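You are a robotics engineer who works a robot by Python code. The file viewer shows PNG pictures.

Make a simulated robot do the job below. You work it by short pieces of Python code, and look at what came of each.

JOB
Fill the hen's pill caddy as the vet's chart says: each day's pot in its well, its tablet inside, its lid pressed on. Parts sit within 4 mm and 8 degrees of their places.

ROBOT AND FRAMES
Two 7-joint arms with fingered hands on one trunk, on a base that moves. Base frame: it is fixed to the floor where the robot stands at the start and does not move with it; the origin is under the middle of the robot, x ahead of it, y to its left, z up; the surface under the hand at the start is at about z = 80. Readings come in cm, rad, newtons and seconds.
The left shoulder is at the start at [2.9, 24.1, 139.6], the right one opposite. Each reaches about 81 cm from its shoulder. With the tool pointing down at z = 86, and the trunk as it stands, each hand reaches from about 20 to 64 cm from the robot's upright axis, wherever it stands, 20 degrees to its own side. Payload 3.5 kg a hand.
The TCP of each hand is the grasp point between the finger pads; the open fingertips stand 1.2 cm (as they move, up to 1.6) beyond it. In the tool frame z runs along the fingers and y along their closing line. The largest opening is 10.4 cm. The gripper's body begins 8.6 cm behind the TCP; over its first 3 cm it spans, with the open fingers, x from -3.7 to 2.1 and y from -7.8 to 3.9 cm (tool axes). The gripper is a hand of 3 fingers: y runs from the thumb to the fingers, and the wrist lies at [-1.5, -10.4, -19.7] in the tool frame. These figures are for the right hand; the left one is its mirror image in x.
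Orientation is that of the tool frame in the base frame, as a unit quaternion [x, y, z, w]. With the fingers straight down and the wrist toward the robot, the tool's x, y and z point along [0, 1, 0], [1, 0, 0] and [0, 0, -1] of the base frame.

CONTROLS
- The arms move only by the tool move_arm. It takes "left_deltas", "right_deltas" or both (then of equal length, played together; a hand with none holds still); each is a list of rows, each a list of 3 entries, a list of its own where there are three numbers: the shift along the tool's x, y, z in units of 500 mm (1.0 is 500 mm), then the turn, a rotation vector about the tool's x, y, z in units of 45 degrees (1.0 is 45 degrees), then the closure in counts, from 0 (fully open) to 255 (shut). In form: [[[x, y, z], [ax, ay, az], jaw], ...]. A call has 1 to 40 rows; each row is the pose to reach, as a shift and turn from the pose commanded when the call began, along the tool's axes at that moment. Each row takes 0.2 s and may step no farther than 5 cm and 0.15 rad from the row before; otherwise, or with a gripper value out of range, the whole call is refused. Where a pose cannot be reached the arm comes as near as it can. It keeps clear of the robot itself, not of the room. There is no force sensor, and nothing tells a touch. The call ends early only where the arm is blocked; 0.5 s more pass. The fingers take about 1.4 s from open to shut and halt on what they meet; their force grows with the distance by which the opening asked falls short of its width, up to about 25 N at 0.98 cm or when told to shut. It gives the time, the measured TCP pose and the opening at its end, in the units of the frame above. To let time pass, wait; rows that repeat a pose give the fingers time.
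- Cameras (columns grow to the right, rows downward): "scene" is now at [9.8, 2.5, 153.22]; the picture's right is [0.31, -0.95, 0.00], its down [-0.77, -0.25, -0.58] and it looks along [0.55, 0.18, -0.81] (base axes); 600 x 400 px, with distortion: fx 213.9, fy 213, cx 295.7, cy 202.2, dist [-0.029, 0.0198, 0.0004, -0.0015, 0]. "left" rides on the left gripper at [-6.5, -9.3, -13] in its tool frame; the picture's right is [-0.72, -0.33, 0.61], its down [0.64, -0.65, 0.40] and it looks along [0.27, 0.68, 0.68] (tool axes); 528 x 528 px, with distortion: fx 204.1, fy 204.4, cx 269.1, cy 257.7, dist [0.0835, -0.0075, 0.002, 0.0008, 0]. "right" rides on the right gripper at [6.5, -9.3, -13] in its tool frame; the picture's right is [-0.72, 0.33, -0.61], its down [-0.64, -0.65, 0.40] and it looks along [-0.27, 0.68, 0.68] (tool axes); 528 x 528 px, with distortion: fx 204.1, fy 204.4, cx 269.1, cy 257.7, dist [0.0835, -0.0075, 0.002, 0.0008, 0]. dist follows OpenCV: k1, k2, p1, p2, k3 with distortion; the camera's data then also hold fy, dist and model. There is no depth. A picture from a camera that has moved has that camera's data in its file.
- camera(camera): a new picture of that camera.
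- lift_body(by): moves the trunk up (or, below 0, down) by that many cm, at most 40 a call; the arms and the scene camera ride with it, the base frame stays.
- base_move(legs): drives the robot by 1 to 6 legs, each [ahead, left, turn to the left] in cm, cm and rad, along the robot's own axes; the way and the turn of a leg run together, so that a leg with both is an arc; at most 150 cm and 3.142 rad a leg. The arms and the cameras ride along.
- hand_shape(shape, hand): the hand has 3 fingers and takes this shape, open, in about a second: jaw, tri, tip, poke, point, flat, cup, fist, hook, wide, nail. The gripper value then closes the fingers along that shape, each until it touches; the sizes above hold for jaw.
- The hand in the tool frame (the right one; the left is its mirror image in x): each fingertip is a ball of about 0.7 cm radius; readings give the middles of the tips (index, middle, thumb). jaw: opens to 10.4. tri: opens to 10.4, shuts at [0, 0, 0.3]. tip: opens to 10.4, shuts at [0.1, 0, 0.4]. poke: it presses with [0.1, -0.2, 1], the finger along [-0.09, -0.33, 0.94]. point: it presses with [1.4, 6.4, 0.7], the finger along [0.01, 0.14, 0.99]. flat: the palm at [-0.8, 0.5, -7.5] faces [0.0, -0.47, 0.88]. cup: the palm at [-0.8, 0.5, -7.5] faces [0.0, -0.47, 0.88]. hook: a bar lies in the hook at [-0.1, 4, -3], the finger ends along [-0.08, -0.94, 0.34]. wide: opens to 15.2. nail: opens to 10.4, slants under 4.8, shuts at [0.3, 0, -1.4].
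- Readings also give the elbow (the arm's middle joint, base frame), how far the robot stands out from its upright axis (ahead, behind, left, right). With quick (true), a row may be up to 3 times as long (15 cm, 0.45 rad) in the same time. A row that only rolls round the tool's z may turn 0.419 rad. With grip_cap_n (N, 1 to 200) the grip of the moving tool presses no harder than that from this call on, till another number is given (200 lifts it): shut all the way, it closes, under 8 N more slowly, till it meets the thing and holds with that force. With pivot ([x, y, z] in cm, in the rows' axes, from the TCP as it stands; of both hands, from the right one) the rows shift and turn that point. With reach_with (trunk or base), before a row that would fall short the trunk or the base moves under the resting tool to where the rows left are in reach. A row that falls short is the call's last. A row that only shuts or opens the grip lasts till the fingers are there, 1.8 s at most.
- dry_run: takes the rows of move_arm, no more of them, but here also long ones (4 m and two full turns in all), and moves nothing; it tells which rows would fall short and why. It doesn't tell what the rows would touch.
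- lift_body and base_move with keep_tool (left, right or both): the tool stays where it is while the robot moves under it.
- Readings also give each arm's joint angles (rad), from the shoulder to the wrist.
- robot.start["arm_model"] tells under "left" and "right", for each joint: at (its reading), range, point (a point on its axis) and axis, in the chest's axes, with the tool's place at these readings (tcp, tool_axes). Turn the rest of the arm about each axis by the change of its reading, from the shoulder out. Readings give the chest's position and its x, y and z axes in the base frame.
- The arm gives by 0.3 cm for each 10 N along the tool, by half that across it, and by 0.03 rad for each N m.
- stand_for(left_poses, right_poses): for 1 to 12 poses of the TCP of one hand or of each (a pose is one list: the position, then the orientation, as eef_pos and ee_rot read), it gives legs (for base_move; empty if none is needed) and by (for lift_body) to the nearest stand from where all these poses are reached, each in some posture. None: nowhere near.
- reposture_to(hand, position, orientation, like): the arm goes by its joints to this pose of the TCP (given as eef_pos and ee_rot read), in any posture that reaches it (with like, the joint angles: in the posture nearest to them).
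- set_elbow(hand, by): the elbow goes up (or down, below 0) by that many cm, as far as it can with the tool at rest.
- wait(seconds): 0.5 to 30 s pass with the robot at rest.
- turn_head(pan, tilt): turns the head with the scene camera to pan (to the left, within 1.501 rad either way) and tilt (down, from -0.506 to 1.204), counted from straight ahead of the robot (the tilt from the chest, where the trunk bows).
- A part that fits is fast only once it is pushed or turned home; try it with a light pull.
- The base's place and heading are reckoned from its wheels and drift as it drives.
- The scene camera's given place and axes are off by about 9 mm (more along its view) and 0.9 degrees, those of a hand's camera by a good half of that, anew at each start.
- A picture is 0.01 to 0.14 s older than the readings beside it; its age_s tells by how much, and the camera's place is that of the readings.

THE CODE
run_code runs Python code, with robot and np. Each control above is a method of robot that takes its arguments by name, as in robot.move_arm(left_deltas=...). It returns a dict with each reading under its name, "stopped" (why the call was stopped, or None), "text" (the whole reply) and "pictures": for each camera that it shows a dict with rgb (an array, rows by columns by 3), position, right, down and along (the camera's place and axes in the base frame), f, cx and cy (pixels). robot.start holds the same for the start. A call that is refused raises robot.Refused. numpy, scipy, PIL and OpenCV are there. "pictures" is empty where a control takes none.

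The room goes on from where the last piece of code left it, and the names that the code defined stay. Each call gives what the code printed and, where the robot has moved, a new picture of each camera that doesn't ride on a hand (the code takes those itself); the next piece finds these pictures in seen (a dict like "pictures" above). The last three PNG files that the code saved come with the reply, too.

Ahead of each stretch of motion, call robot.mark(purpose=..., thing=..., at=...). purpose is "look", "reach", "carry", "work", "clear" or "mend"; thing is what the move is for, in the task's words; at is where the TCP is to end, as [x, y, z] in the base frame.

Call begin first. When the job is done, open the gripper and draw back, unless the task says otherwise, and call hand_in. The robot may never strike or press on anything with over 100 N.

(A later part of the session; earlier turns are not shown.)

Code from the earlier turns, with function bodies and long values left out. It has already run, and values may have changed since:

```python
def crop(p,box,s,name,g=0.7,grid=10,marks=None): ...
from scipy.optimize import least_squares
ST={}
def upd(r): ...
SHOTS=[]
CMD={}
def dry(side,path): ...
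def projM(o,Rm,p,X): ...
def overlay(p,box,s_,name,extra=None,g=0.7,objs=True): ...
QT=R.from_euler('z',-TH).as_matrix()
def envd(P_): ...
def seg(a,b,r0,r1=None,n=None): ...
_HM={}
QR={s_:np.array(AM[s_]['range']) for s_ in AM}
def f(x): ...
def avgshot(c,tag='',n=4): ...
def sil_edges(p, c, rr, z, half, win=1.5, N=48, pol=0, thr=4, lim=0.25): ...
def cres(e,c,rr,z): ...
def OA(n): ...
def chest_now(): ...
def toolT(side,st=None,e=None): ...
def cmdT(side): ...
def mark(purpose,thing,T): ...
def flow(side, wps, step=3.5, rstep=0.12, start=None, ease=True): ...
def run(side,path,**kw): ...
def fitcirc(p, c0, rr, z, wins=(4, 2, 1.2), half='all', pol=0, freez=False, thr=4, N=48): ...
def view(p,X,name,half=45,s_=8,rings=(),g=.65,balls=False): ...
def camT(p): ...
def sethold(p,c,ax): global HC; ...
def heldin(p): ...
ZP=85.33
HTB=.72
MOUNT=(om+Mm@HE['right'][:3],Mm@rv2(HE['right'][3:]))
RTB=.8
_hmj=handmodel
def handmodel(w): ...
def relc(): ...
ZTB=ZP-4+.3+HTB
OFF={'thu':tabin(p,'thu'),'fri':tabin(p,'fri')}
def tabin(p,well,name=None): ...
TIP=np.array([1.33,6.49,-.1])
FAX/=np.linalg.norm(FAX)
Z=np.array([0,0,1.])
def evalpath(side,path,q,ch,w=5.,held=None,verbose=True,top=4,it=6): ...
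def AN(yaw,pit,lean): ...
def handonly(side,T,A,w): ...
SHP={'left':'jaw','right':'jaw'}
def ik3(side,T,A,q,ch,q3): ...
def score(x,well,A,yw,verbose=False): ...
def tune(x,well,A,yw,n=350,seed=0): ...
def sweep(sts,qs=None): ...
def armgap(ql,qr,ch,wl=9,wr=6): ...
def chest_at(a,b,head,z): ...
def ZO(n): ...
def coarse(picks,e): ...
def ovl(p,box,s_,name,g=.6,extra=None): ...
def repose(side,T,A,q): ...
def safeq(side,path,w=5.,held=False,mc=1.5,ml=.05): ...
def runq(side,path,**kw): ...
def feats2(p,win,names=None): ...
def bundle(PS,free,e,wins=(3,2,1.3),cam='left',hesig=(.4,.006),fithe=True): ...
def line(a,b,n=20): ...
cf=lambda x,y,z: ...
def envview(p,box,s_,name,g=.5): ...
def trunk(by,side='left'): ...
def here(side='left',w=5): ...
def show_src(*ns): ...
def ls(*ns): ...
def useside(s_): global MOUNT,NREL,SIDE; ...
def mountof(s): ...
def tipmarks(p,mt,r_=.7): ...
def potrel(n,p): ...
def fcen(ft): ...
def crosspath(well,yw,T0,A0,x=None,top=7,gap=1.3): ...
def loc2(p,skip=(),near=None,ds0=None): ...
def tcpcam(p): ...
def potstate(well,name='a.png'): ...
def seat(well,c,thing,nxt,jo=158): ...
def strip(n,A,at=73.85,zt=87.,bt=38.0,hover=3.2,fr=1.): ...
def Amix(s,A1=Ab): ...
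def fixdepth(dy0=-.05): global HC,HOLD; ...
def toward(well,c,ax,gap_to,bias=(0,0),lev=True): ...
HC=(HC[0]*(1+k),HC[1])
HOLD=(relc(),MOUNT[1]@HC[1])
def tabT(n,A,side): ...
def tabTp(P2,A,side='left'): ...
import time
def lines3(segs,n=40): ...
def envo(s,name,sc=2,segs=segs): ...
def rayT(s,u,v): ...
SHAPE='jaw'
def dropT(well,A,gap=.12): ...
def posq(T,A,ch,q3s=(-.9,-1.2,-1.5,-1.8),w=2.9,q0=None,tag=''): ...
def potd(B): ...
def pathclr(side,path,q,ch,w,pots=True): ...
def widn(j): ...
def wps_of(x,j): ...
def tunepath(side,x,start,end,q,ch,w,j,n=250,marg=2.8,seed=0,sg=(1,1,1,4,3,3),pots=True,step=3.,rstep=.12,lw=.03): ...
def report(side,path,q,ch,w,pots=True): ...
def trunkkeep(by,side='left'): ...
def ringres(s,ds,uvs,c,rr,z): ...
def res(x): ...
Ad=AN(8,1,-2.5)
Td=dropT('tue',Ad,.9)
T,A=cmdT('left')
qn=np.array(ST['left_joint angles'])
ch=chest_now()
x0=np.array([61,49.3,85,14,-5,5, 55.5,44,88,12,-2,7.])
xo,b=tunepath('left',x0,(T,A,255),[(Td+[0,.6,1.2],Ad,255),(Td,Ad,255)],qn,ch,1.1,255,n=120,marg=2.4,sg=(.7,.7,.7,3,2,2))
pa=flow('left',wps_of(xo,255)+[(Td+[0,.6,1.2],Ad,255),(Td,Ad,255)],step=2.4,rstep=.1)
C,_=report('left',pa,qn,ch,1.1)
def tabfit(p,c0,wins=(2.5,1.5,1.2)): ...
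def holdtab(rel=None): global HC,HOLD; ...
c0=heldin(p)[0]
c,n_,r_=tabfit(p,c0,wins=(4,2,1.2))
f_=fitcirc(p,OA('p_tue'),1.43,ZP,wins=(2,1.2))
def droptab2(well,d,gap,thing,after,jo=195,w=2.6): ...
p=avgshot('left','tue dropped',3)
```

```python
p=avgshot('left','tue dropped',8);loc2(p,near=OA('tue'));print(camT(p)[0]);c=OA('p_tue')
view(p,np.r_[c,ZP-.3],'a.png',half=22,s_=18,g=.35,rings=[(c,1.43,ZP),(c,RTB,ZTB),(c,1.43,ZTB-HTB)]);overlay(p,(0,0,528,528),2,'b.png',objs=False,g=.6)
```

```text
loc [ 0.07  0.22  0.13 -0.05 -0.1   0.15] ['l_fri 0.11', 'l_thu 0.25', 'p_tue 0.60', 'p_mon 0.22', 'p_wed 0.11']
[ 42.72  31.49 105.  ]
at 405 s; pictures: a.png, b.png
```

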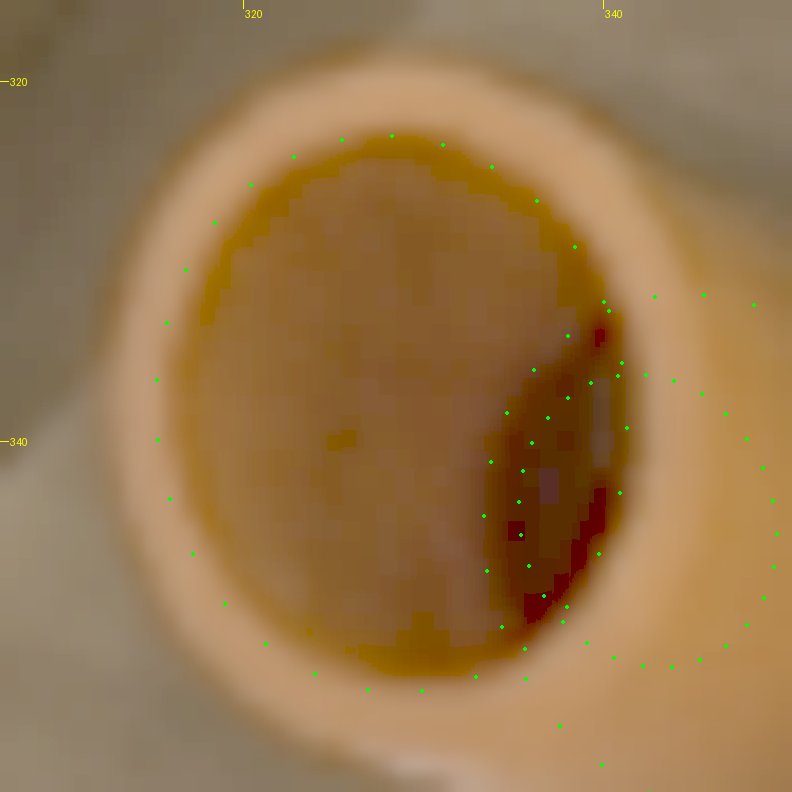

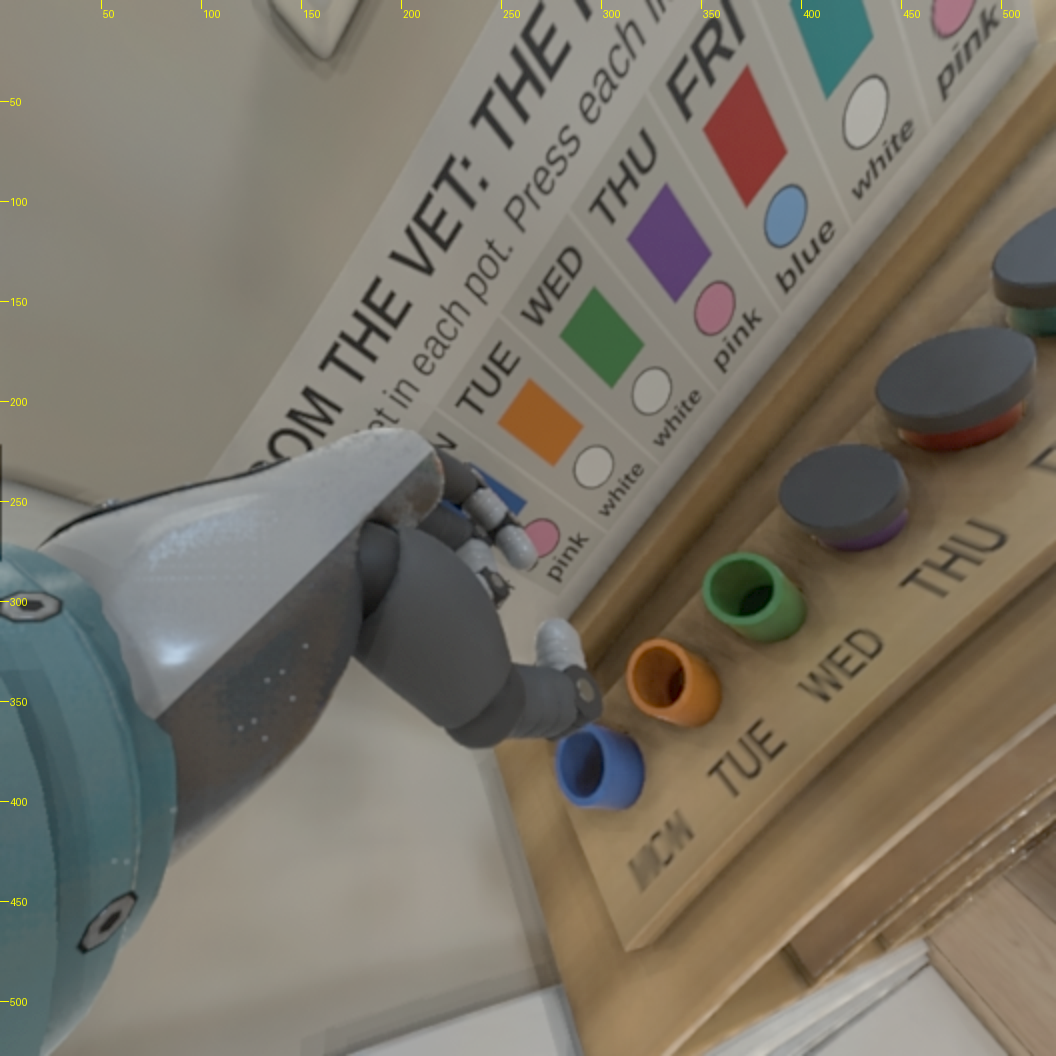

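```python
qn=np.array(ST['left_joint angles']);ch=chest_now()
for yw,pit,ln,cam in((-75,5,12,(52.5,36.5,121)),(-85,0,12,(52.5,37,121)),(-85,8,12,(52.5,37,121)),(-95,0,12,(53,37,121))):
    A=AN(yw,pit,ln);T=np.array(cam)-A@MOUNT[0];d=A@MOUNT[1];v=d.T@(np.r_[OA('tue'),84]-cam)
    pa=flow('left',[(np.array([54.5,33,102.]),AN(-45,8,10),185),(T,A,185)],step=4.2,rstep=.135);print(yw,T.round(1),'pixel',(269+204*v[0]/v[2],258+204*v[1]/v[2]),'flat tips',(T+A@[0,11.3,-1.5]).round(1),envd(np.array([T+A@[0,11.3,-1.5],T+A@[0,7,-4]])).min(1));report('left',pa,qn,ch,2.9)
```

```text
-75 [ 64.2  29.2 110.1] pixel (np.float64(552.8658939165584), np.float64(386.3034206433101)) flat tips [ 66.8  18.4 112.5] [7.02 8.89]
10 {'lim': (2.4, 7)} q [-0.54  2.11 -1.36  2.26  1.64  1.14 -0.55]
-85 [ 62.7  28.8 109.2] pixel (np.float64(513.3602826400729), np.float64(351.01176541820075)) flat tips [ 63.3  17.5 110.7] [6.85 9.34]
11 {'lim': (2.2, 7)} q [-0.56  2.13 -1.31  2.28  1.59  1.01 -0.65]
-85 [ 62.8  27.3 110.6] pixel (np.float64(576.0490594755424), np.float64(404.50133693100133)) flat tips [ 63.5  16.3 113.6] [ 9.56 11.49]
11 {'lim': (2.5, 7)} q [-0.55  2.11 -1.34  2.25  1.49  1.15 -0.58]
-95 [ 61.6  27.2 109.2] pixel (np.float64(519.3238553130369), np.float64(349.5301334799909)) flat tips [ 60.3  15.9 110.7] [ 8.73 10.52]
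12 {'lim': (2.1, 8)} q [-0.57  2.15 -1.26  2.28  1.49  0.94 -0.7 ]
at 405 s; pictures: none, as the robot has not moved
```

```python
A=AN(-85,0,4);T=np.array([52.3,36.7,121])-A@MOUNT[0];print(T)
pa=flow('left',[(np.array([55,32.5,101.]),AN(-45,10,10),185),(T,A,185)],step=4.2,rstep=.135);C,_=report('left',pa,qn,ch,2.9);assert C.min()>1.5 and dry('left',pa).startswith('every')
mark('reach','pink tablet, to slide it out of the corner',np.r_[OA('pinkM'),82])
runq('left',pa);p=avgshot('left','tue from above',8);loc2(p,near=OA('tue'));tabin(p,'tue','a.png');overlay(p,(0,0,528,528),2,'b.png',objs=False,g=.6)
```

```text
[ 60.75  28.34 108.05]
11 {'lim': (2.7, 7)} q [-0.54  2.1  -1.28  2.24  1.48  0.9  -0.48]
t 407.6 at [ 60.78  28.34 108.15] err [0.04 0.   0.1 ] rot [ 0.2  -0.16  0.16] w 2.81 el [ 66.1  33.4 154.8] chest 143.91
   q [-0.48  2.1  -1.31  2.24  1.48  0.87 -0.48]
loc [ 0.16 -0.07  0.12 -0.06 -0.13 -0.06] ['l_sun 0.32', 'l_thu 0.33', 'p_tue 0.22', 'p_wed 0.21']
tue tablet offset [-0.04 -0.68] = 0.68 match 0.97 view 2
at 408 s; pictures: scene, a.png, b.png
```

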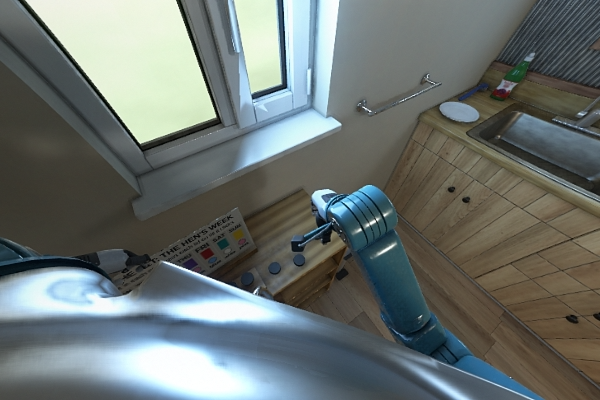

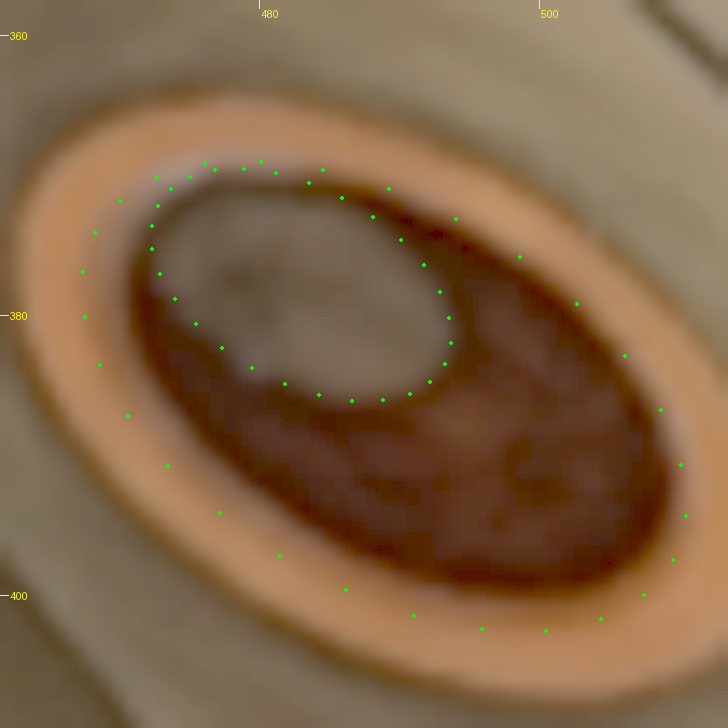

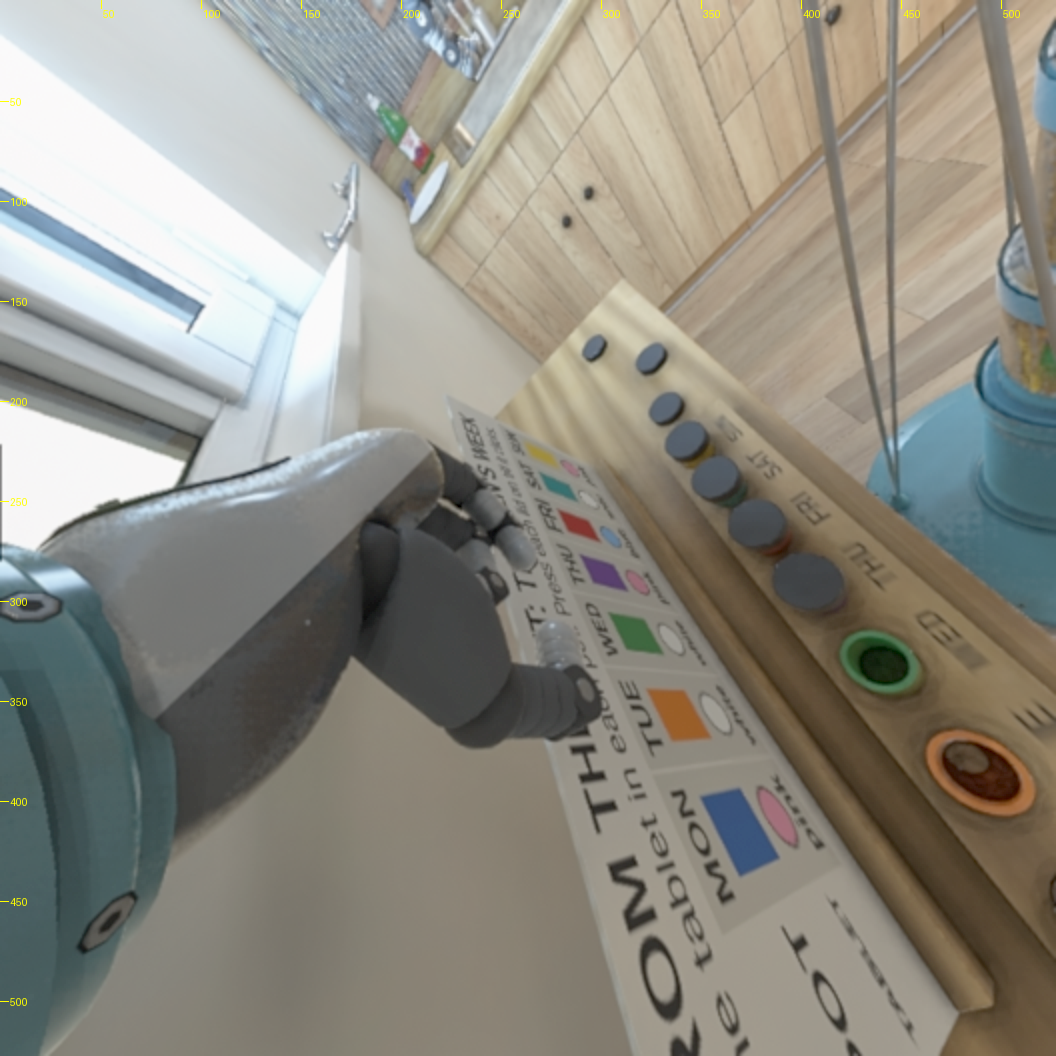

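```python
OFF['tue']=np.array([-.04,-.68]) if isinstance(OFF,dict) else None
r=upd(robot.hand_shape(shape='flat',hand='left'));CMD['left'][2]=0;print(ST['left_fingertips'],ST['left_gripper_width'],toolT('left')[0]-cmdT('left')[0])
p=avgshot('left','flat',3);crop(p,(60,130,360,430),3,'a.png',g=.6,marks=tipmarks(p,MOUNT),grid=20)
ps=avgshot('scene','flat',3);crop(ps,(0,200,220,330),5,'b.png',g=.7,grid=20)
pr_=avgshot('right','flat',2);crop(pr_,(0,0,528,528),2,'c.png',g=.7,grid=50)
```

```text
[[-1.09, 9.38, -2.16], [1.14, 10.41, -1.65], [-4.75, 5.31, -4.73]] 9.61 [-0.   -0.03  0.1 ]
at 408 s; pictures: scene, a.png, b.png, c.png
```

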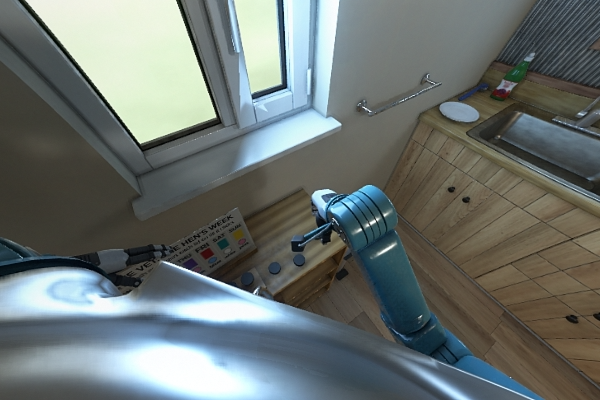

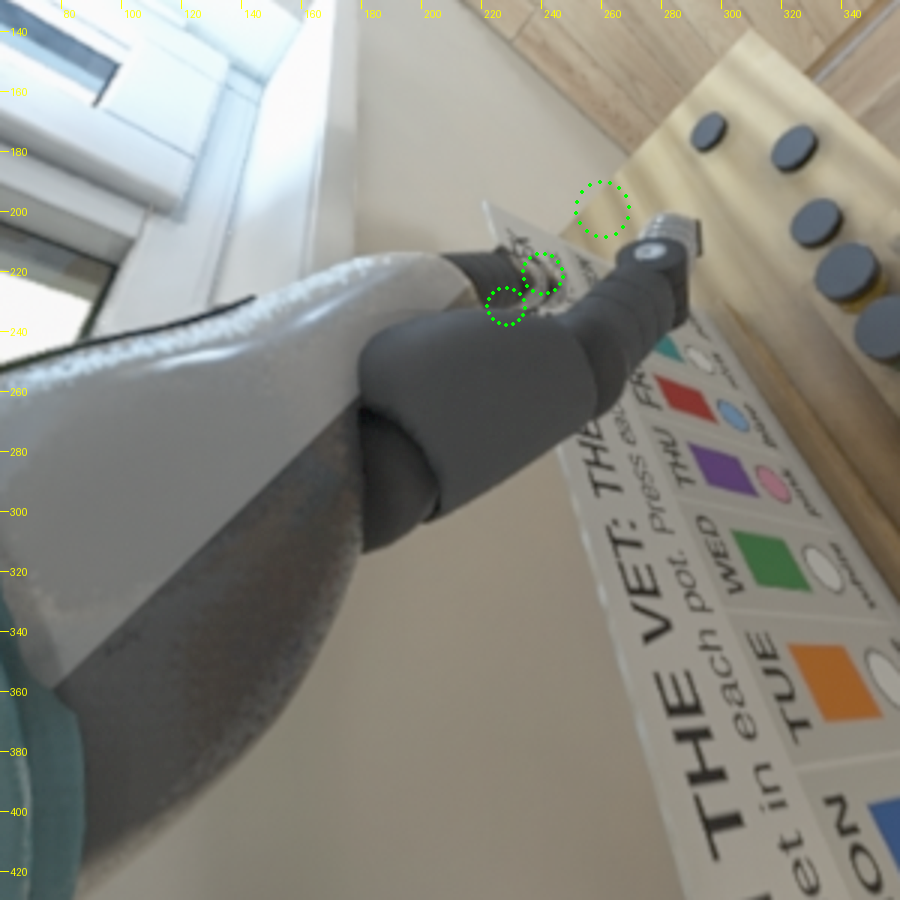

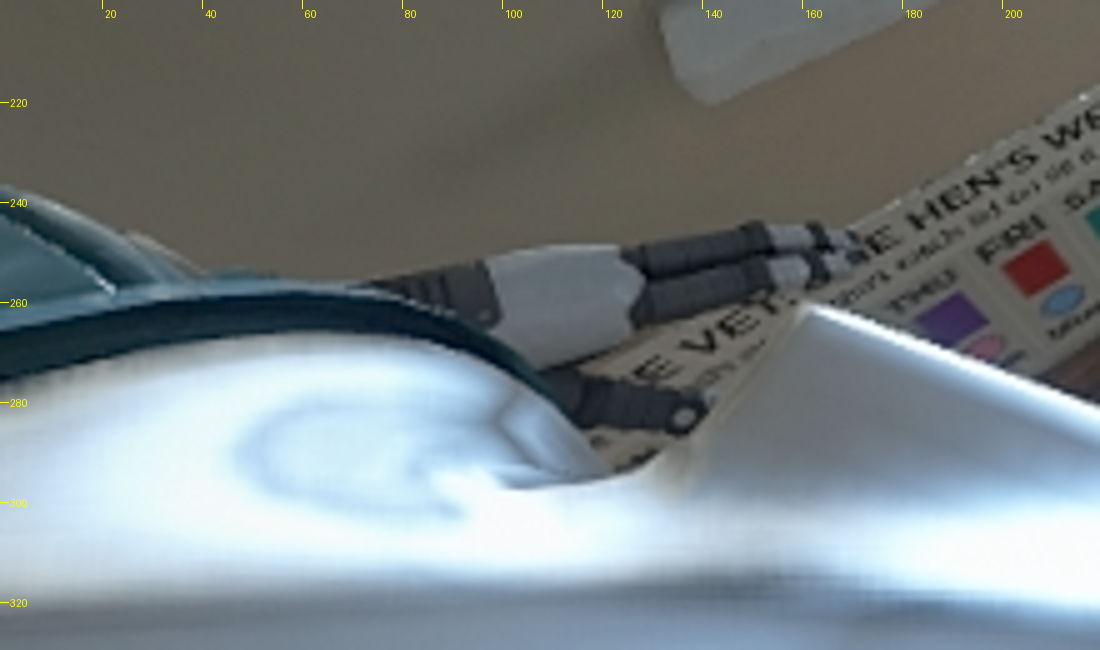

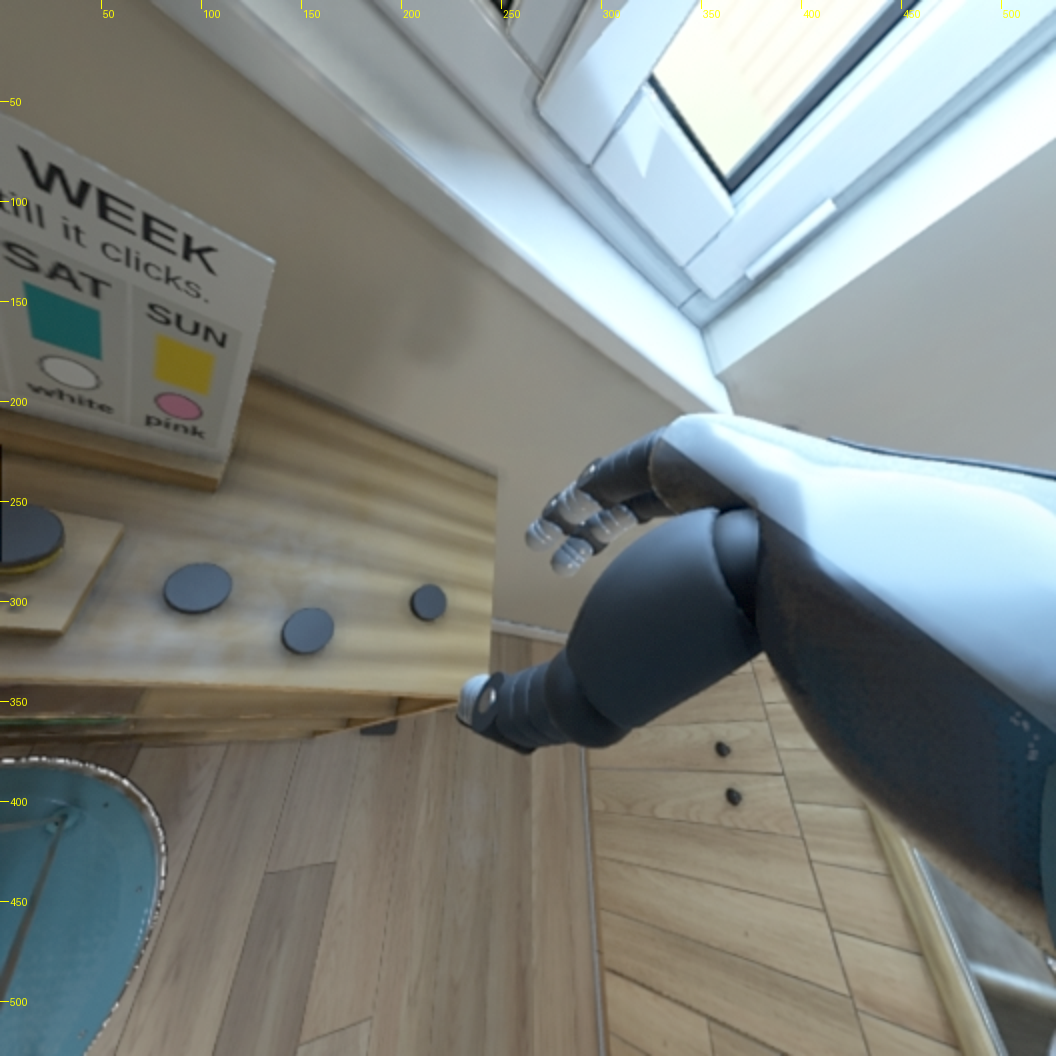

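```python
r=upd(robot.hand_shape(shape='point',hand='left'));CMD['left'][2]=0;print(ST['left_fingertips'],ST['left_gripper_width'],ST['time_s'])
p=avgshot('left','point',3);rc=robot.camera(camera='left');print(list(rc.keys()),rc.get('left_fingertips'),rc['text'][:300])
crop(p,(140,190,320,390),4,'a.png',g=.6,marks=tipmarks(p,MOUNT),grid=20)
ps=avgshot('scene','point',3);crop(ps,(0,200,220,330),5,'b.png',g=.7,grid=20);print(TIP,FAX,dry('left',[(cmdT('left')[0]+[0,0,.1],cmdT('left')[1],0)]))
print([(s['tag'],s['st']['right_fingertips']) for s in SHOTS if s.get('tag')=='tip'][:3])
```

```text
[[-1.4, 6.6, -0.1], [0.96, -0.67, -5.34], [-1.91, 3.27, -2.74]] 0.02 409.4
['stopped', 'text', 'taken', 'pictures'] None taken
[ 1.33  6.49 -0.1 ] [0.01 0.3  0.95] every row is in reach
left fingertips at the last pose, as now bent (base frame): [[56.1, 30.9, 108.2], [56.3, 38.5, 113.7], [54.7, 33.9, 110.8]]
[('tip', [[1.41, 6.31, -0.04], [-1.02, -0.73, -5.86], [1.84, 2.99, -2.7]]), ('tip', [[1.41, 6.31, -0.04], [-1.02, -0.73, -5.86], [1.84, 2.99, -2.7]]), ('tip', [[1.26, 6.22, 0.0], [-1.02, -0.73, -5.86], [1.84, 2.99, -2.7]])]
at 409 s; pictures: scene, a.png, b.png
```

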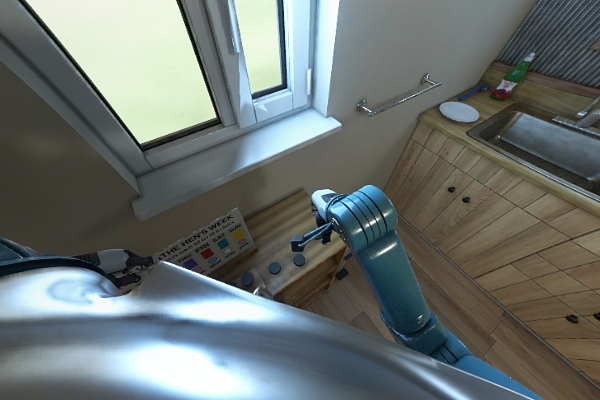

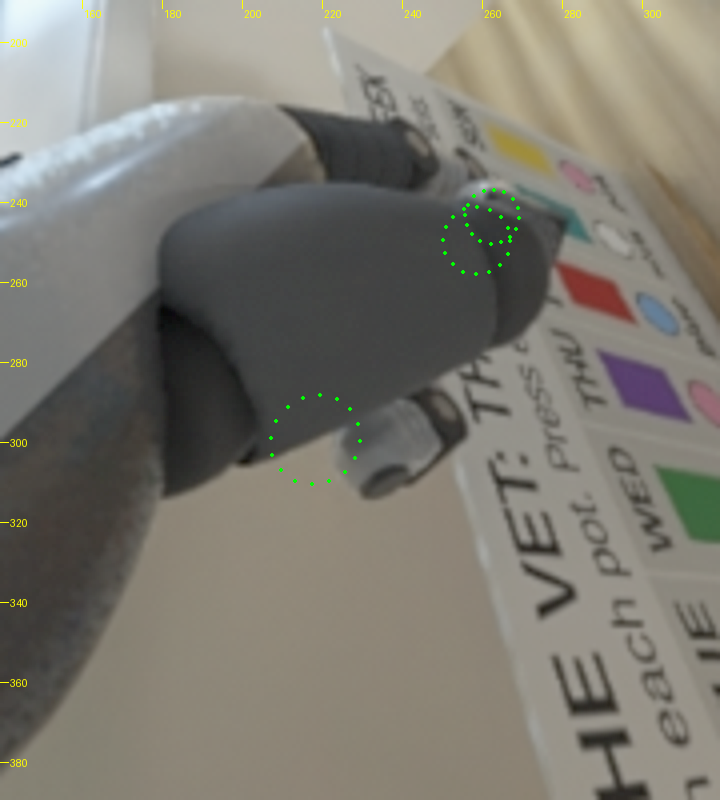

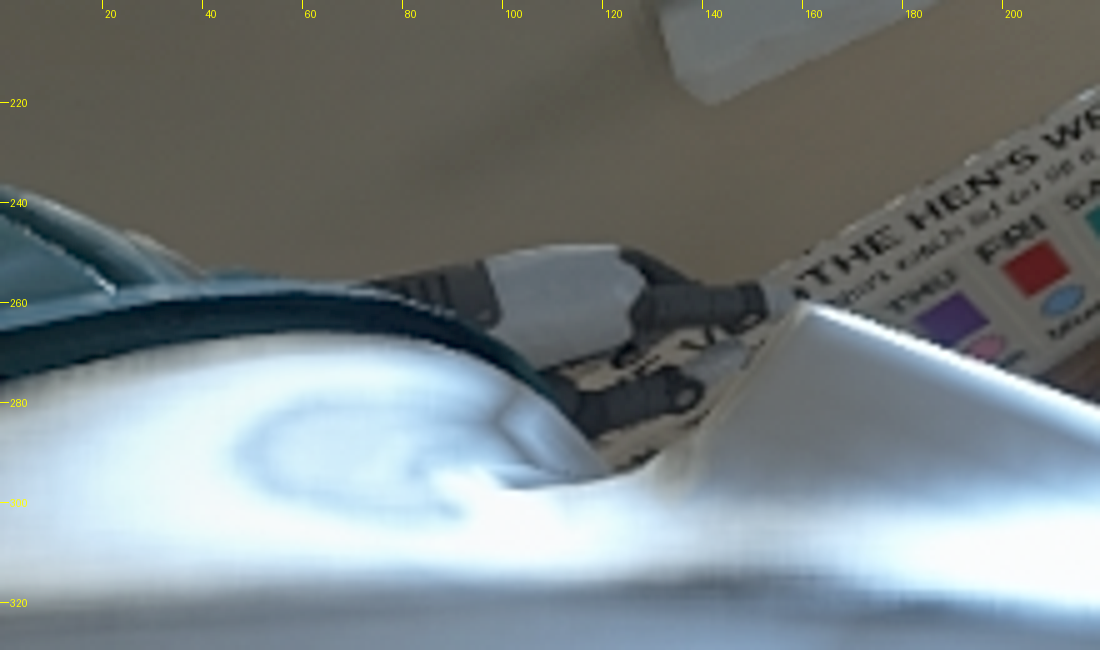

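```python
_hmn=handmodel
def handmodel(w):
    if SHAPE!='point': return _hmn(w)
    if 'point' in _HM: return _HM['point']
    H,nm=_hmj(3.);nm=np.array(nm);k=np.isin(nm,['palm','flange','cam'])
    parts=[('index',seg([1.3,3.2,-7.3],[1.35,5.6,-3.2],1.05,.9,5)),('index',seg([1.35,5.6,-3.2],[1.4,6.2,-1.3],.9,.8,3)[1:]),('tip',seg([1.4,6.2,-1.3],[1.4,6.45,-.05],.8,.7,3)[1:]),
           ('middle',seg([-1.7,3.2,-7.3],[-1.4,2.6,-3.0],1.,.9,5)),('middle',seg([-1.4,2.6,-3.0],[-1.,-.7,-5.5],.9,.75,4)[1:]),
           ('thumb',seg([.5,-2.6,-8.5],[1.3,-.8,-4.6],1.7,1.45,4)),('thumb',seg([1.3,-.8,-4.6],[1.7,1.3,-2.9],1.45,1.1,3)[1:]),('thumb',seg([1.7,1.3,-2.9],[1.87,3.1,-2.7],1.1,.75,4)[1:])]
    _HM['point']=(np.concatenate([p for n,p in parts]+[H[k]]),sum([[n]*len(p) for n,p in parts],[])+list(nm[k]));return _HM['point']
SHP['left']='point';TIPL=np.array([-1.38,6.45,-.06]);PPT=p
def atip(X,A): return np.array(X,float)-A@TIPL
print(AN(-90,30,0)@[1.5,-10.4,-19.7],AN(-90,0,20)@[1.5,-10.4,-19.7])
SHAPE='point';ZF=81.0
PTS_={'w2':[(76.7,49.4,ZF),(75.9,44,ZF),(75.2,38.2,ZF)],'pinkM':[(73.1,50.9,ZF),(72.7,45,ZF),(72.3,38.9,ZF)]}
def pix(Xt): return projM(MOUNT[0],MOUNT[1],PPT,np.array(Xt))[0]
for n,P3 in PTS_.items():
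    d=np.array(P3[2])-P3[0];d/=np.linalg.norm(d)
    for X in P3:
        out=[]
        for yw in range(-130,-29,10):
            for pit in range(25,66,5):
                for ln in range(-20,31,5):
                    A=AN(yw,pit,ln);cl,why,_=handonly('left',atip(X,A),A,3);uv=pix(TIPL+A.T@(d*1.55+[0,0,-.12]));out.append((round(cl,1),yw,pit,ln,why,uv.round(0).tolist()))
        out.sort(key=lambda a:-a[0]);print(n,X,out[0]);print('     seen',[o_ for o_ in out if o_[5][0]>=262][:2])
SHAPE='jaw'
```

```text
[ 1.5  18.86 11.86] [-5.33 10.4  19.02]
w2 (76.7, 49.4, 81.0) (np.float64(-3.5), -30, 25, 30, 'wrist-lwall', [269.0, 231.0])
     seen [(np.float64(-3.5), -30, 25, 30, 'wrist-lwall', [269.0, 231.0]), (np.float64(-3.9), -30, 30, 30, 'wrist-lwall', [270.0, 231.0])]
w2 (75.9, 44, 81.0) (np.float64(-0.1), -30, 25, 25, 'wrist-lwall', [270.0, 231.0])
     seen [(np.float64(-0.1), -30, 25, 25, 'wrist-lwall', [270.0, 231.0]), (np.float64(-0.2), -30, 25, 30, 'palm-chart', [269.0, 231.0])]
w2 (75.2, 38.2, 81.0) (np.float64(-1.1), -40, 25, 15, 'thumb-foot', [271.0, 232.0])
     seen [(np.float64(-1.1), -40, 25, 15, 'thumb-foot', [271.0, 232.0]), (np.float64(-1.4), -50, 25, 25, 'thumb-foot', [269.0, 232.0])]
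pinkM (73.1, 50.9, 81.0) (np.float64(-5.0), -30, 25, 30, 'wrist-lwall', [269.0, 231.0])
     seen [(np.float64(-5.0), -30, 25, 30, 'wrist-lwall', [269.0, 231.0]), (np.float64(-5.4), -30, 30, 30, 'wrist-lwall', [270.0, 231.0])]
pinkM (72.7, 45, 81.0) (np.float64(-0.6), -30, 25, 30, 'wrist-lwall', [269.0, 231.0])
     seen [(np.float64(-0.6), -30, 25, 30, 'wrist-lwall', [269.0, 231.0]), (np.float64(-1.0), -30, 30, 30, 'wrist-lwall', [270.0, 231.0])]
pinkM (72.3, 38.9, 81.0) (np.float64(-2.3), -50, 25, 25, 'thumb-foot', [269.0, 232.0])
     seen [(np.float64(-2.3), -50, 25, 25, 'thumb-foot', [269.0, 232.0]), (np.float64(-2.3), -50, 30, 30, 'wrist-lwall', [269.0, 232.0])]
at 409 s; pictures: none, as the robot has not moved
```

```python
SHAPE='point';GRID=[(yw,pit,ln) for yw in range(-130,-29,10) for pit in range(-65,-24,5) for ln in range(-20,31,5)];GA=[AN(*g_) for g_ in GRID];RES={}
for n,P3 in PTS_.items():
    d=np.array(P3[2])-P3[0];d/=np.linalg.norm(d)
    for k,X in enumerate(P3):
        out=[]
        for g_,A in zip(GRID,GA):
            cl,why,_=handonly('left',atip(X,A),A,3);uv=pix(TIPL+A.T@(d*1.55+[0,0,-.12]));out.append((round(float(cl),1),*g_,why,uv.round(0).tolist()))
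        RES[n,k]=out;so_=sorted(out,key=lambda a:-a[0]);print(n,X,so_[0]);print('     seen',[o_ for o_ in so_ if o_[5][0]>=264][:2])
for keys in([('w2',k) for k in range(3)],[('pinkM',k) for k in range(3)],list(RES)):
    m=np.min([[o_[0] for o_ in RES[k]] for k in keys],0);idx=np.argsort(-m)[:6];print(keys[0][0],len(keys),[(GRID[i],m[i],RES[keys[0]][i][5]) for i in idx])
SHAPE='jaw'
```

```text
w2 (76.7, 49.4, 81.0) (1.5, -50, -30, 25, 'wrist-lwall', [261.0, 230.0])
     seen [(1.4, -40, -25, 25, 'wrist-lwall', [264.0, 230.0]), (1.0, -40, -30, 20, 'middle-wall', [264.0, 230.0])]
w2 (75.9, 44, 81.0) (2.0, -70, -30, 20, 'middle-wall', [258.0, 231.0])
     seen [(0.9, -50, -25, 5, 'middle-wall', [265.0, 230.0]), (0.5, -50, -25, 10, 'cam-chart', [264.0, 230.0])]
w2 (75.2, 38.2, 81.0) (2.2, -130, -40, 25, 'wrist-chart', [251.0, 244.0])
     seen [(0.7, -30, -30, -15, 'palm-wall', [272.0, 233.0]), (0.7, -30, -25, -20, 'cam-chart', [273.0, 234.0])]
pinkM (73.1, 50.9, 81.0) (2.7, -130, -60, -10, 'flange-wall', [249.0, 240.0])
     seen [(1.1, -30, -35, 20, 'cam-chart', [265.0, 230.0]), (0.9, -30, -25, 25, 'wrist-chart', [265.0, 230.0])]
pinkM (72.7, 45, 81.0) (3.3, -90, -40, 10, 'flange-wall', [254.0, 234.0])
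     seen [(1.2, -50, -25, 10, 'wrist-lwall', [264.0, 230.0]), (1.1, -50, -30, 5, 'cam-chart', [264.0, 230.0])]
pinkM (72.3, 38.9, 81.0) (3.1, -130, -35, 15, 'wrist-chart', [251.0, 243.0])
     seen [(0.9, -30, -40, -10, 'cam-chart', [271.0, 232.0]), (0.9, -30, -35, -20, 'cam-chart', [272.0, 233.0])]
w2 3 [((-120, -55, 10), np.float64(0.6), [249.0, 240.0]), ((-130, -60, 5), np.float64(0.5), [249.0, 242.0]), ((-130, -60, 0), np.float64(0.5), [249.0, 241.0]), ((-130, -55, 5), np.float64(0.5), [249.0, 242.0]), ((-130, -65, -5), np.float64(0.4), [249.0, 240.0]), ((-120, -60, 5), np.float64(0.4), [249.0, 239.0])]
pinkM 3 [((-130, -55, -10), np.float64(1.4), [249.0, 240.0]), ((-130, -60, -15), np.float64(0.9), [249.0, 239.0]), ((-120, -50, -5), np.float64(0.7), [250.0, 238.0]), ((-130, -55, -5), np.float64(0.6), [249.0, 241.0]), ((-120, -55, -5), np.float64(0.5), [250.0, 238.0]), ((-130, -65, -20), np.float64(0.5), [250.0, 238.0])]
w2 6 [((-130, -55, 0), np.float64(-0.0), [249.0, 241.0]), ((-120, -55, 0), np.float64(-0.6), [250.0, 238.0]), ((-130, -55, 5), np.float64(-0.6), [249.0, 242.0]), ((-100, -55, 15), np.float64(-0.7), [251.0, 236.0]), ((-90, -50, 15), np.float64(-0.7), [253.0, 234.0]), ((-130, -60, -5), np.float64(-0.7), [249.0, 240.0])]
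at 409 s; pictures: none, as the robot has not moved
```

```python
SHAPE='point';GRID=[(yw,pit,ln) for yw in range(-50,71,10) for pit in np.arange(-55,-9,3.) for ln in np.arange(-12,41,4.)];GA=[AN(*g_) for g_ in GRID];RES={}
PTS_={'w2':[(76.65,49.3,ZF),(75.9,44,ZF),(75.0,38.2,ZF)],'pinkM':[(73.05,50.85,ZF),(72.7,45,ZF),(72.3,38.9,ZF)]}
for n,P3 in PTS_.items():
    d=np.array(P3[2])-P3[0];d/=np.linalg.norm(d)
    for k,X in enumerate(P3):
        out=[]
        for g_,A in zip(GRID,GA):
            cl,why,_=handonly('left',atip(X,A),A,3);out.append((round(float(cl),1),*[int(v) for v in g_],why))
        RES[n,k]=out;so_=sorted(out,key=lambda a:-a[0]);print(n,X)
        for yw in range(-50,71,10):
            b=[o_ for o_ in so_ if o_[1]==yw][0];print('    ',b,pix(TIPL+AN(*b[1:4]).T@(d*1.55+[0,0,-.12])).round(0))
SHAPE='jaw'
```

```text
w2 (76.65, 49.3, 81.0)
     (1.4, -50, -31, 24, 'middle-wall') [261. 230.]
     (1.7, -40, -13, 40, 'wrist-lwall') [262. 230.]
     (1.5, -30, -10, 32, 'flange-chart') [265. 230.]
     (1.0, -20, -10, 20, 'wrist-lwall') [270. 231.]
     (0.6, -10, -10, 12, 'cam-chart') [272. 234.]
     (1.2, 0, -28, 8, 'palm-wall') [274. 236.]
     (1.6, 10, -25, 8, 'index-wall') [276. 238.]
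     (1.7, 20, -25, 4, 'index-wall') [277. 241.]
     (1.7, 30, -25, -4, 'wrist-lwall') [278. 245.]
     (1.8, 40, -28, -4, 'palm-lwall') [277. 248.]
     (1.8, 50, -31, -4, 'palm-lwall') [277. 250.]
     (1.6, 60, -34, -8, 'palm-lwall') [275. 253.]
     (1.3, 70, -34, -12, 'wrist-chart') [273. 256.]
w2 (75.9, 44, 81.0)
     (1.4, -50, -19, 16, 'wrist-chart') [264. 230.]
     (1.2, -40, -16, 12, 'wrist-lwall') [267. 230.]
     (0.8, -30, -10, 12, 'wrist-chart') [270. 231.]
     (0.7, -20, -31, -4, 'palm-wall') [273. 233.]
     (1.2, -10, -31, -4, 'palm-wall') [275. 235.]
     (1.6, 0, -31, -4, 'palm-wall') [276. 237.]
     (2.0, 10, -31, -8, 'palm-wall') [277. 240.]
     (2.0, 20, -34, -8, 'palm-wall') [278. 243.]
     (2.2, 30, -37, -12, 'index-wall') [278. 246.]
     (2.3, 40, -40, -12, 'index-wall') [278. 249.]
     (2.2, 50, -37, -4, 'cam-wall') [277. 250.]
     (1.7, 60, -25, 4, 'cam-wall') [275. 252.]
     (0.9, 70, -43, -12, 'cam-wall') [274. 256.]
w2 (75.0, 38.2, 81.0)
     (0.4, -50, -10, 0, 'cam-chart') [268. 231.]
     (0.6, -40, -28, -12, 'cam-chart') [270. 232.]
     (0.8, -30, -31, -12, 'palm-wall') [272. 233.]
     (1.1, -20, -34, -12, 'palm-wall') [274. 234.]
     (1.7, -10, -34, -12, 'palm-wall') [276. 236.]
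     (2.2, 0, -34, -12, 'palm-wall') [277. 239.]
     (2.2, 10, -37, -12, 'palm-wall') [278. 241.]
     (2.3, 20, -40, -12, 'palm-wall') [278. 244.]
     (2.5, 30, -40, -8, 'index-wall') [278. 246.]
     (2.6, 40, -46, -12, 'cam-wall') [278. 249.]
     (2.5, 50, -34, 4, 'cam-wall') [277. 249.]
     (1.7, 60, -34, 0, 'cam-wall') [276. 252.]
     (0.9, 70, -43, -8, 'cam-wall') [274. 255.]
pinkM (73.05, 50.85, 81.0)
     (1.9, -50, -43, 20, 'thumb-lwall') [260. 230.]
     (1.6, -40, -37, 20, 'flange-lwall') [263. 230.]
     (1.7, -30, -13, 40, 'middle-lwall') [263. 230.]
     (1.5, -20, -10, 32, 'middle-lwall') [266. 230.]
     (1.5, -10, -10, 24, 'middle-lwall') [269. 232.]
     (1.7, 0, -43, 20, 'middle-lwall') [271. 233.]
     (2.1, 10, -40, 24, 'middle-lwall') [273. 235.]
     (2.6, 20, -34, 28, 'cam-chart') [273. 237.]
     (3.1, 30, -31, 32, 'palm-wall') [274. 239.]
     (3.1, 40, -28, 28, 'wrist-wall') [275. 242.]
     (3.1, 50, -22, 28, 'wrist-chart') [275. 245.]
     (2.6, 60, -16, 24, 'wrist-chart') [274. 248.]
     (1.5, 70, -25, 8, 'wrist-chart') [275. 252.]
pinkM (72.7, 45, 81.0)
     (1.8, -50, -28, 8, 'wrist-lwall') [264. 230.]
     (1.4, -40, -25, 8, 'cam-chart') [266. 230.]
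     (1.2, -30, -13, 12, 'wrist-lwall') [268. 231.]
     (1.1, -20, -43, 0, 'wrist-wall') [271. 232.]
     (1.7, -10, -43, 4, 'wrist-wall') [272. 233.]
     (2.0, 0, -43, 0, 'wrist-wall') [275. 236.]
     (3.0, 10, -40, 0, 'cam-chart') [276. 238.]
     (3.4, 20, -40, 4, 'wrist-chart') [277. 240.]
     (3.3, 30, -40, 8, 'wrist-wall') [277. 242.]
     (3.4, 40, -37, 12, 'flange-chart') [277. 244.]
     (3.1, 50, -37, 12, 'cam-wall') [277. 246.]
     (2.7, 60, -10, 32, 'cam-wall') [272. 248.]
     (1.8, 70, -46, -4, 'cam-wall') [275. 253.]
pinkM (72.3, 38.9, 81.0)
     (1.0, -50, -13, 0, 'cam-chart') [266. 231.]
     (0.5, -40, -13, -4, 'cam-chart') [269. 232.]
     (0.9, -30, -40, -12, 'wrist-wall') [271. 232.]
     (1.3, -20, -40, -12, 'cam-chart') [273. 233.]
     (1.9, -10, -43, -12, 'wrist-wall') [275. 235.]
     (3.1, 0, -43, -12, 'cam-chart') [276. 237.]
     (3.3, 10, -43, -4, 'wrist-wall') [277. 238.]
     (3.3, 20, -46, -8, 'wrist-chart') [278. 242.]
     (3.2, 30, -49, -8, 'middle-foot') [278. 244.]
     (3.2, 40, -46, 0, 'middle-foot') [278. 245.]
     (2.9, 50, -37, 12, 'flange-chart') [277. 246.]
     (2.7, 60, -13, 32, 'wrist-chart') [273. 248.]
     (1.3, 70, -46, 0, 'cam-wall') [276. 253.]
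at 409 s; pictures: none, as the robot has not moved
```

```python
def tw(X,ang,j=0): A=AN(*ang);return (atip(X,A),A,j)
def angW(b): return [np.interp(b,[38,44,49.5],v) for v in((22,20,20),(-40,-34,-25.5),(-10,-7,3.5))]
def angP(b): return [np.interp(b,[38.5,45,51],v) for v in((22,24,26),(-46,-40,-35),(-6,6,24))]
qn=np.array(ST['left_joint angles']);ch=chest_now();T,A=cmdT('left')
def wt(x): return [tw(x[i:i+3],x[i+3:i+6]) for i in range(0,len(x),6)]
def tunetip(x,start,end,q,ch,n=200,marg=2.8,seed=0,sg=(1,1,1.5,7,4,4),step=3.,rstep=.12,lw=.03):
    rng=np.random.default_rng(seed);sg=np.tile(sg,len(x)//6)*1.
    def cost(x):
        pa=flow('left',wt(x)+end,start=start,step=step*.7,rstep=rstep*.7,ease=False);C,_=pathclr('left',pa,q,ch,3,False);v=np.maximum(0,marg-C)
        return (v.max(0)**2).sum()*2+(v**2).sum()*.25+lw*len(pa)
    b=cost(x)
    for i in range(n):
        y=x+sg*(1-.75*i/n)*rng.normal(size=len(x))*(rng.random(len(x))<.3);c_=cost(y)
        if c_<b: x,b=y,c_
    return x,b
x0=np.array([69,30,109,-60,-15,4, 73,39,102,-20,-30,2, 74.5,45,91,15,-32,0.]);E_=[tw((76.4,49.3,83.2),angW(49.5))]
pa=flow('left',wt(x0)+E_,step=3,rstep=.12);C,qs_=report('left',pa,qn,ch,3,False);print(qs_[::3].round(2))
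t0=time.time();xa,b=tunetip(x0,(T,A,0),E_,qn,ch,n=220);print(xa.reshape(-1,6).round(1),b,time.time()-t0)
pa=flow('left',wt(xa)+E_,step=3,rstep=.12);C,qs_=report('left',pa,qn,ch,3,False);print(C[:,[1,3,5,9,10]].round(1).T)
pw=[tw((a,b,ZF),angW(b)) for a,b in zip(np.linspace(76.65,75,9),np.linspace(49.3,38.2,9))];C,q2=report('left',pw,qs_[-1],ch,3,False)
pp=[tw((a,b,ZF),angP(b)) for a,b in zip(np.linspace(73.05,72.3,9),np.linspace(50.9,38.9,9))];C,q3_=report('left',pp[::-1]+pp,q2[-1],ch,3,False)
```

```text
20 {'wall': (1.9, 19), 'lwall': (2.1, 19), 'chart': (2.7, 18), 'lim': (1.3, 16), 'q6': (0.8, 17)} q [-0.36  1.32 -1.16  1.04  0.1   0.09  2.6 ]
[[-0.49  2.13 -1.33  2.23  1.48  0.88 -0.4 ]
 [-0.53  2.26 -1.34  2.15  1.57  0.79 -0.06]
 [-0.59  2.25 -1.31  2.07  1.62  0.66  0.27]
 [-0.67  2.15 -1.22  1.92  1.59  0.49  0.66]
 [-0.77  1.99 -1.09  1.74  1.5   0.38  1.09]
 [-0.96  1.73 -0.79  1.48  1.18  0.25  1.66]
 [-0.42  1.37 -1.1   1.12  0.12  0.08  2.58]]
[[ 65.6  28.3 108.1 -79.9 -13.9  18.5]
 [ 74.4  36.9 100.2  -2.9 -21.1   4.6]
 [ 74.3  45.6  91.6  23.3 -27.5  -8. ]] 6.261847755210271 30.79633855819702
25 {'wall': (1.9, 24), 'lwall': (2.2, 24), 'chart': (2.3, 21), 'lim': (2.7, 3), 'q6': (2.0, 23)} q [ 0.27  1.31 -2.05  1.04  1.26  0.21  1.71]
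[[ 8.   8.2  8.4  8.5  8.6  8.7  8.7  8.4  7.6  6.8  6.2  5.6  5.2  4.9
   4.5  4.2  4.   3.9  3.9  4.   4.1  3.8  3.1  2.3  1.9]
 [11.7 11.1 10.9 11.3 11.3 11.3 11.5 11.7 11.9 12.2 12.4 12.7 12.8 12.9
  12.8 12.6 11.2  9.2  7.1  4.7  2.7  2.3  2.4  2.5  2.2]
 [ 5.5  4.1  3.2  2.8  2.9  3.1  3.5  3.9  4.5  4.5  4.1  3.8  3.6  3.4
   3.2  2.9  2.7  2.6  2.7  2.7  2.8  2.3  2.7  2.6  2.3]
 [ 3.2  3.2  3.1  2.7  2.9  3.   3.2  3.4  3.6  3.8  4.1  4.4  4.7  4.9
   4.1  3.3  3.9  5.2  7.5  8.9  7.5  7.3  7.2  6.7  6.1]
 [ 8.7  8.7  8.6  8.4  8.1  7.9  7.5  7.1  6.7  6.3  5.9  5.5  5.   4.6
   4.2  3.8  3.2  2.7  2.2  2.1  2.7  2.5  2.2  2.   2.1]]
9 {'wall': (1.6, 0), 'lwall': (2.2, 0), 'chart': (1.8, 0), 'lim': (2.4, 8), 'q6': (2.8, 0)} q [ 0.57  1.2  -2.37  1.    0.87  0.45  2.4 ]
18 {'wall': (2.6, 8), 'lwall': (2.5, 8), 'chart': (2.8, 17), 'foot': (3.4, 17), 'lim': (-3.4, 8), 'q6': (3.1, 8)} q [ 0.62  1.18 -2.49  0.97  0.71  0.53  2.57]
at 409 s; pictures: none, as the robot has not moved
```

```python
def seqs(angW,angP):
    w=[tw((76.5,49.3,83),angW(49.5))]+[tw((a,b,ZF),angW(b)) for a,b in zip(np.linspace(76.65,75,7),np.linspace(49.3,38.2,7))]
    m=[tw((74.6,40,82),angW(40)),tw((73.6,45,83),angP(45)),tw((73.2,49,83),angP(49)),tw((73.05,50.9,82.5),angP(51))]
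    pk=[tw((a,b,ZF),angP(b)) for a,b in zip(np.linspace(73.05,72.3,7),np.linspace(50.9,38.9,7))]
    return w,m,pk
def fullseq(angW,angP):
    w,m,pk=seqs(angW,angP);return flow('left',w[1:]+m+pk,start=w[0],step=1.6,rstep=.07,ease=False),w[0]
pa,w0=fullseq(angW,angP);print(len(pa))
for zc in(138,144,150,153):
    ch_=chest_at(19.33,9.59,-52.2,zc)
    for q3 in(-.5,-.9,-1.3,-1.7):
        for seed in([.0,1.3,q3,1.,.8,.3,2.],[.0,1.3,q3,1.,-2.,-.3,-1.3],[0,1.3,q3,1.,2.5,-.3,0.]):
            q,e=ik3('left',w0[0],w0[1],np.array(seed),ch_,q3)
            if e>1e-3 or np.minimum(q-QR['left'][:,0],QR['left'][:,1]-q).min()<0: continue
            C,qq=pathclr('left',pa,q,ch_,3,False);print(zc,q.round(2),'wall %.1f lwall %.1f chart %.1f lim %.2f q6 %.2f'%(C[:,1].min(),C[:,3].min(),C[:,5].min(),C[:,9].min()/12,C[:,10].min()/10),'dq',np.abs(np.diff(qq,axis=0)).max().round(2),qq[-1].round(2))
```

```text
27
138 [-1.08  1.52 -0.5   1.3   1.03  0.08  1.74] wall 1.7 lwall 2.2 chart 1.9 lim -0.95 q6 0.08 dq 0.24 [-0.35  1.49 -1.07  1.27 -0.25  0.4   3.14]
138 [-1.08  1.52 -0.5   1.3  -2.12 -0.08 -1.4 ] wall 1.7 lwall 2.2 chart 1.9 lim -1.61 q6 0.08 dq 0.24 [-0.35  1.49 -1.07  1.27 -3.39 -0.4  -0.  ]
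138 [-0.71  1.54 -0.9   1.3   1.18  0.1   1.62] wall 1.7 lwall 2.2 chart 1.9 lim -0.94 q6 0.09 dq 0.25 [-0.22  1.5  -1.21  1.27 -0.21  0.4   3.11]
138 [-0.71  1.54 -0.9   1.3  -1.96 -0.1  -1.52] wall 1.7 lwall 2.2 chart 1.9 lim -1.60 q6 0.09 dq 0.25 [-0.22  1.5  -1.21  1.27 -3.35 -0.4  -0.03]
138 [-0.33  1.55 -1.3   1.3   1.24  0.11  1.57] wall 1.7 lwall 2.2 chart 1.8 lim -0.94 q6 0.11 dq 0.27 [-0.02  1.5  -1.43  1.27 -0.15  0.39  3.07]
138 [-0.33  1.55 -1.3   1.3  -1.9  -0.11 -1.57] wall 1.7 lwall 2.2 chart 1.8 lim -1.58 q6 0.11 dq 0.27 [-0.02  1.5  -1.43  1.27 -3.29 -0.39 -0.07]
138 [ 0.06  1.55 -1.7   1.3   1.28  0.12  1.55] wall 1.7 lwall 2.2 chart 1.8 lim -0.93 q6 0.13 dq 0.3 [ 0.26  1.5  -1.74  1.27 -0.07  0.39  3.01]
138 [ 0.06  1.55 -1.7   1.3  -1.86 -0.12 -1.6 ] wall 1.7 lwall 2.2 chart 1.8 lim -1.55 q6 0.13 dq 0.3 [ 0.26  1.5  -1.74  1.27 -3.21 -0.39 -0.13]
144 [-0.71  1.2  -0.5   1.02  1.89 -0.22  0.51] wall 1.7 lwall 2.2 chart 1.8 lim 0.47 q6 0.28 dq 0.12 [-0.55  1.1  -0.38  0.97  2.04 -0.65  0.37]
144 [-0.5   1.28 -0.9   1.02  2.48 -0.12  0.11] wall 1.7 lwall 2.0 chart 2.4 lim 0.28 q6 0.17 dq 0.12 [-0.35  1.21 -0.84  0.96  2.46 -0.53  0.2 ]
144 [-0.24  1.32 -1.3   1.02  0.24  0.1   2.49] wall 1.7 lwall 1.9 chart 2.0 lim -0.53 q6 0.15 dq 0.12 [ 0.11  1.27 -1.6   0.97 -0.08  0.47  3.01]
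144 [ 0.04  1.32 -1.7   1.02  0.89  0.14  1.97] wall 1.7 lwall 2.2 chart 1.9 lim -0.15 q6 0.19 dq 0.13 [ 0.45  1.23 -2.15  0.97  0.38  0.48  2.75]
144 [ 0.04  1.32 -1.7   1.02 -2.26 -0.14 -1.17] wall 1.7 lwall 2.2 chart 1.9 lim -0.20 q6 0.19 dq 0.13 [ 0.45  1.23 -2.15  0.96 -2.76 -0.49 -0.39]
150 [-0.33  0.9  -0.5   0.5   2.   -0.4   0.02] wall 2.2 lwall 2.5 chart 1.6 lim -0.04 q6 0.47 dq 0.47 [-0.09  0.77 -0.27  0.28  1.79 -0.85  0.01]
150 [-0.25  0.96 -0.9   0.5   2.47 -0.33 -0.13] wall 2.2 lwall 1.9 chart 1.4 lim -0.21 q6 0.47 dq 0.52 [ 0.01  0.76 -0.47  0.13  1.98 -0.87 -0.09]
150 [-0.13  0.99 -1.3   0.5  -0.14  0.29  2.77] wall 2.2 lwall 2.2 chart 1.9 lim -0.21 q6 0.55 dq 0.48 [ 0.05  0.77 -1.07  0.1  -0.56  0.85  3.01]
150 [ 0.    1.   -1.7   0.5   0.4   0.3   2.51] wall 1.8 lwall 2.5 chart 1.9 lim -0.21 q6 0.52 dq 0.5 [ 0.14  0.78 -2.28  0.14  0.65  0.83  2.91]
150 [ 0.    1.   -1.7   0.5  -2.75 -0.3  -0.63] wall 1.8 lwall 2.5 chart 1.9 lim -0.21 q6 0.51 dq 0.26 [ 0.17  0.81 -2.28  0.21 -2.49 -0.81 -0.26]
at 409 s; pictures: none, as the robot has not moved
```

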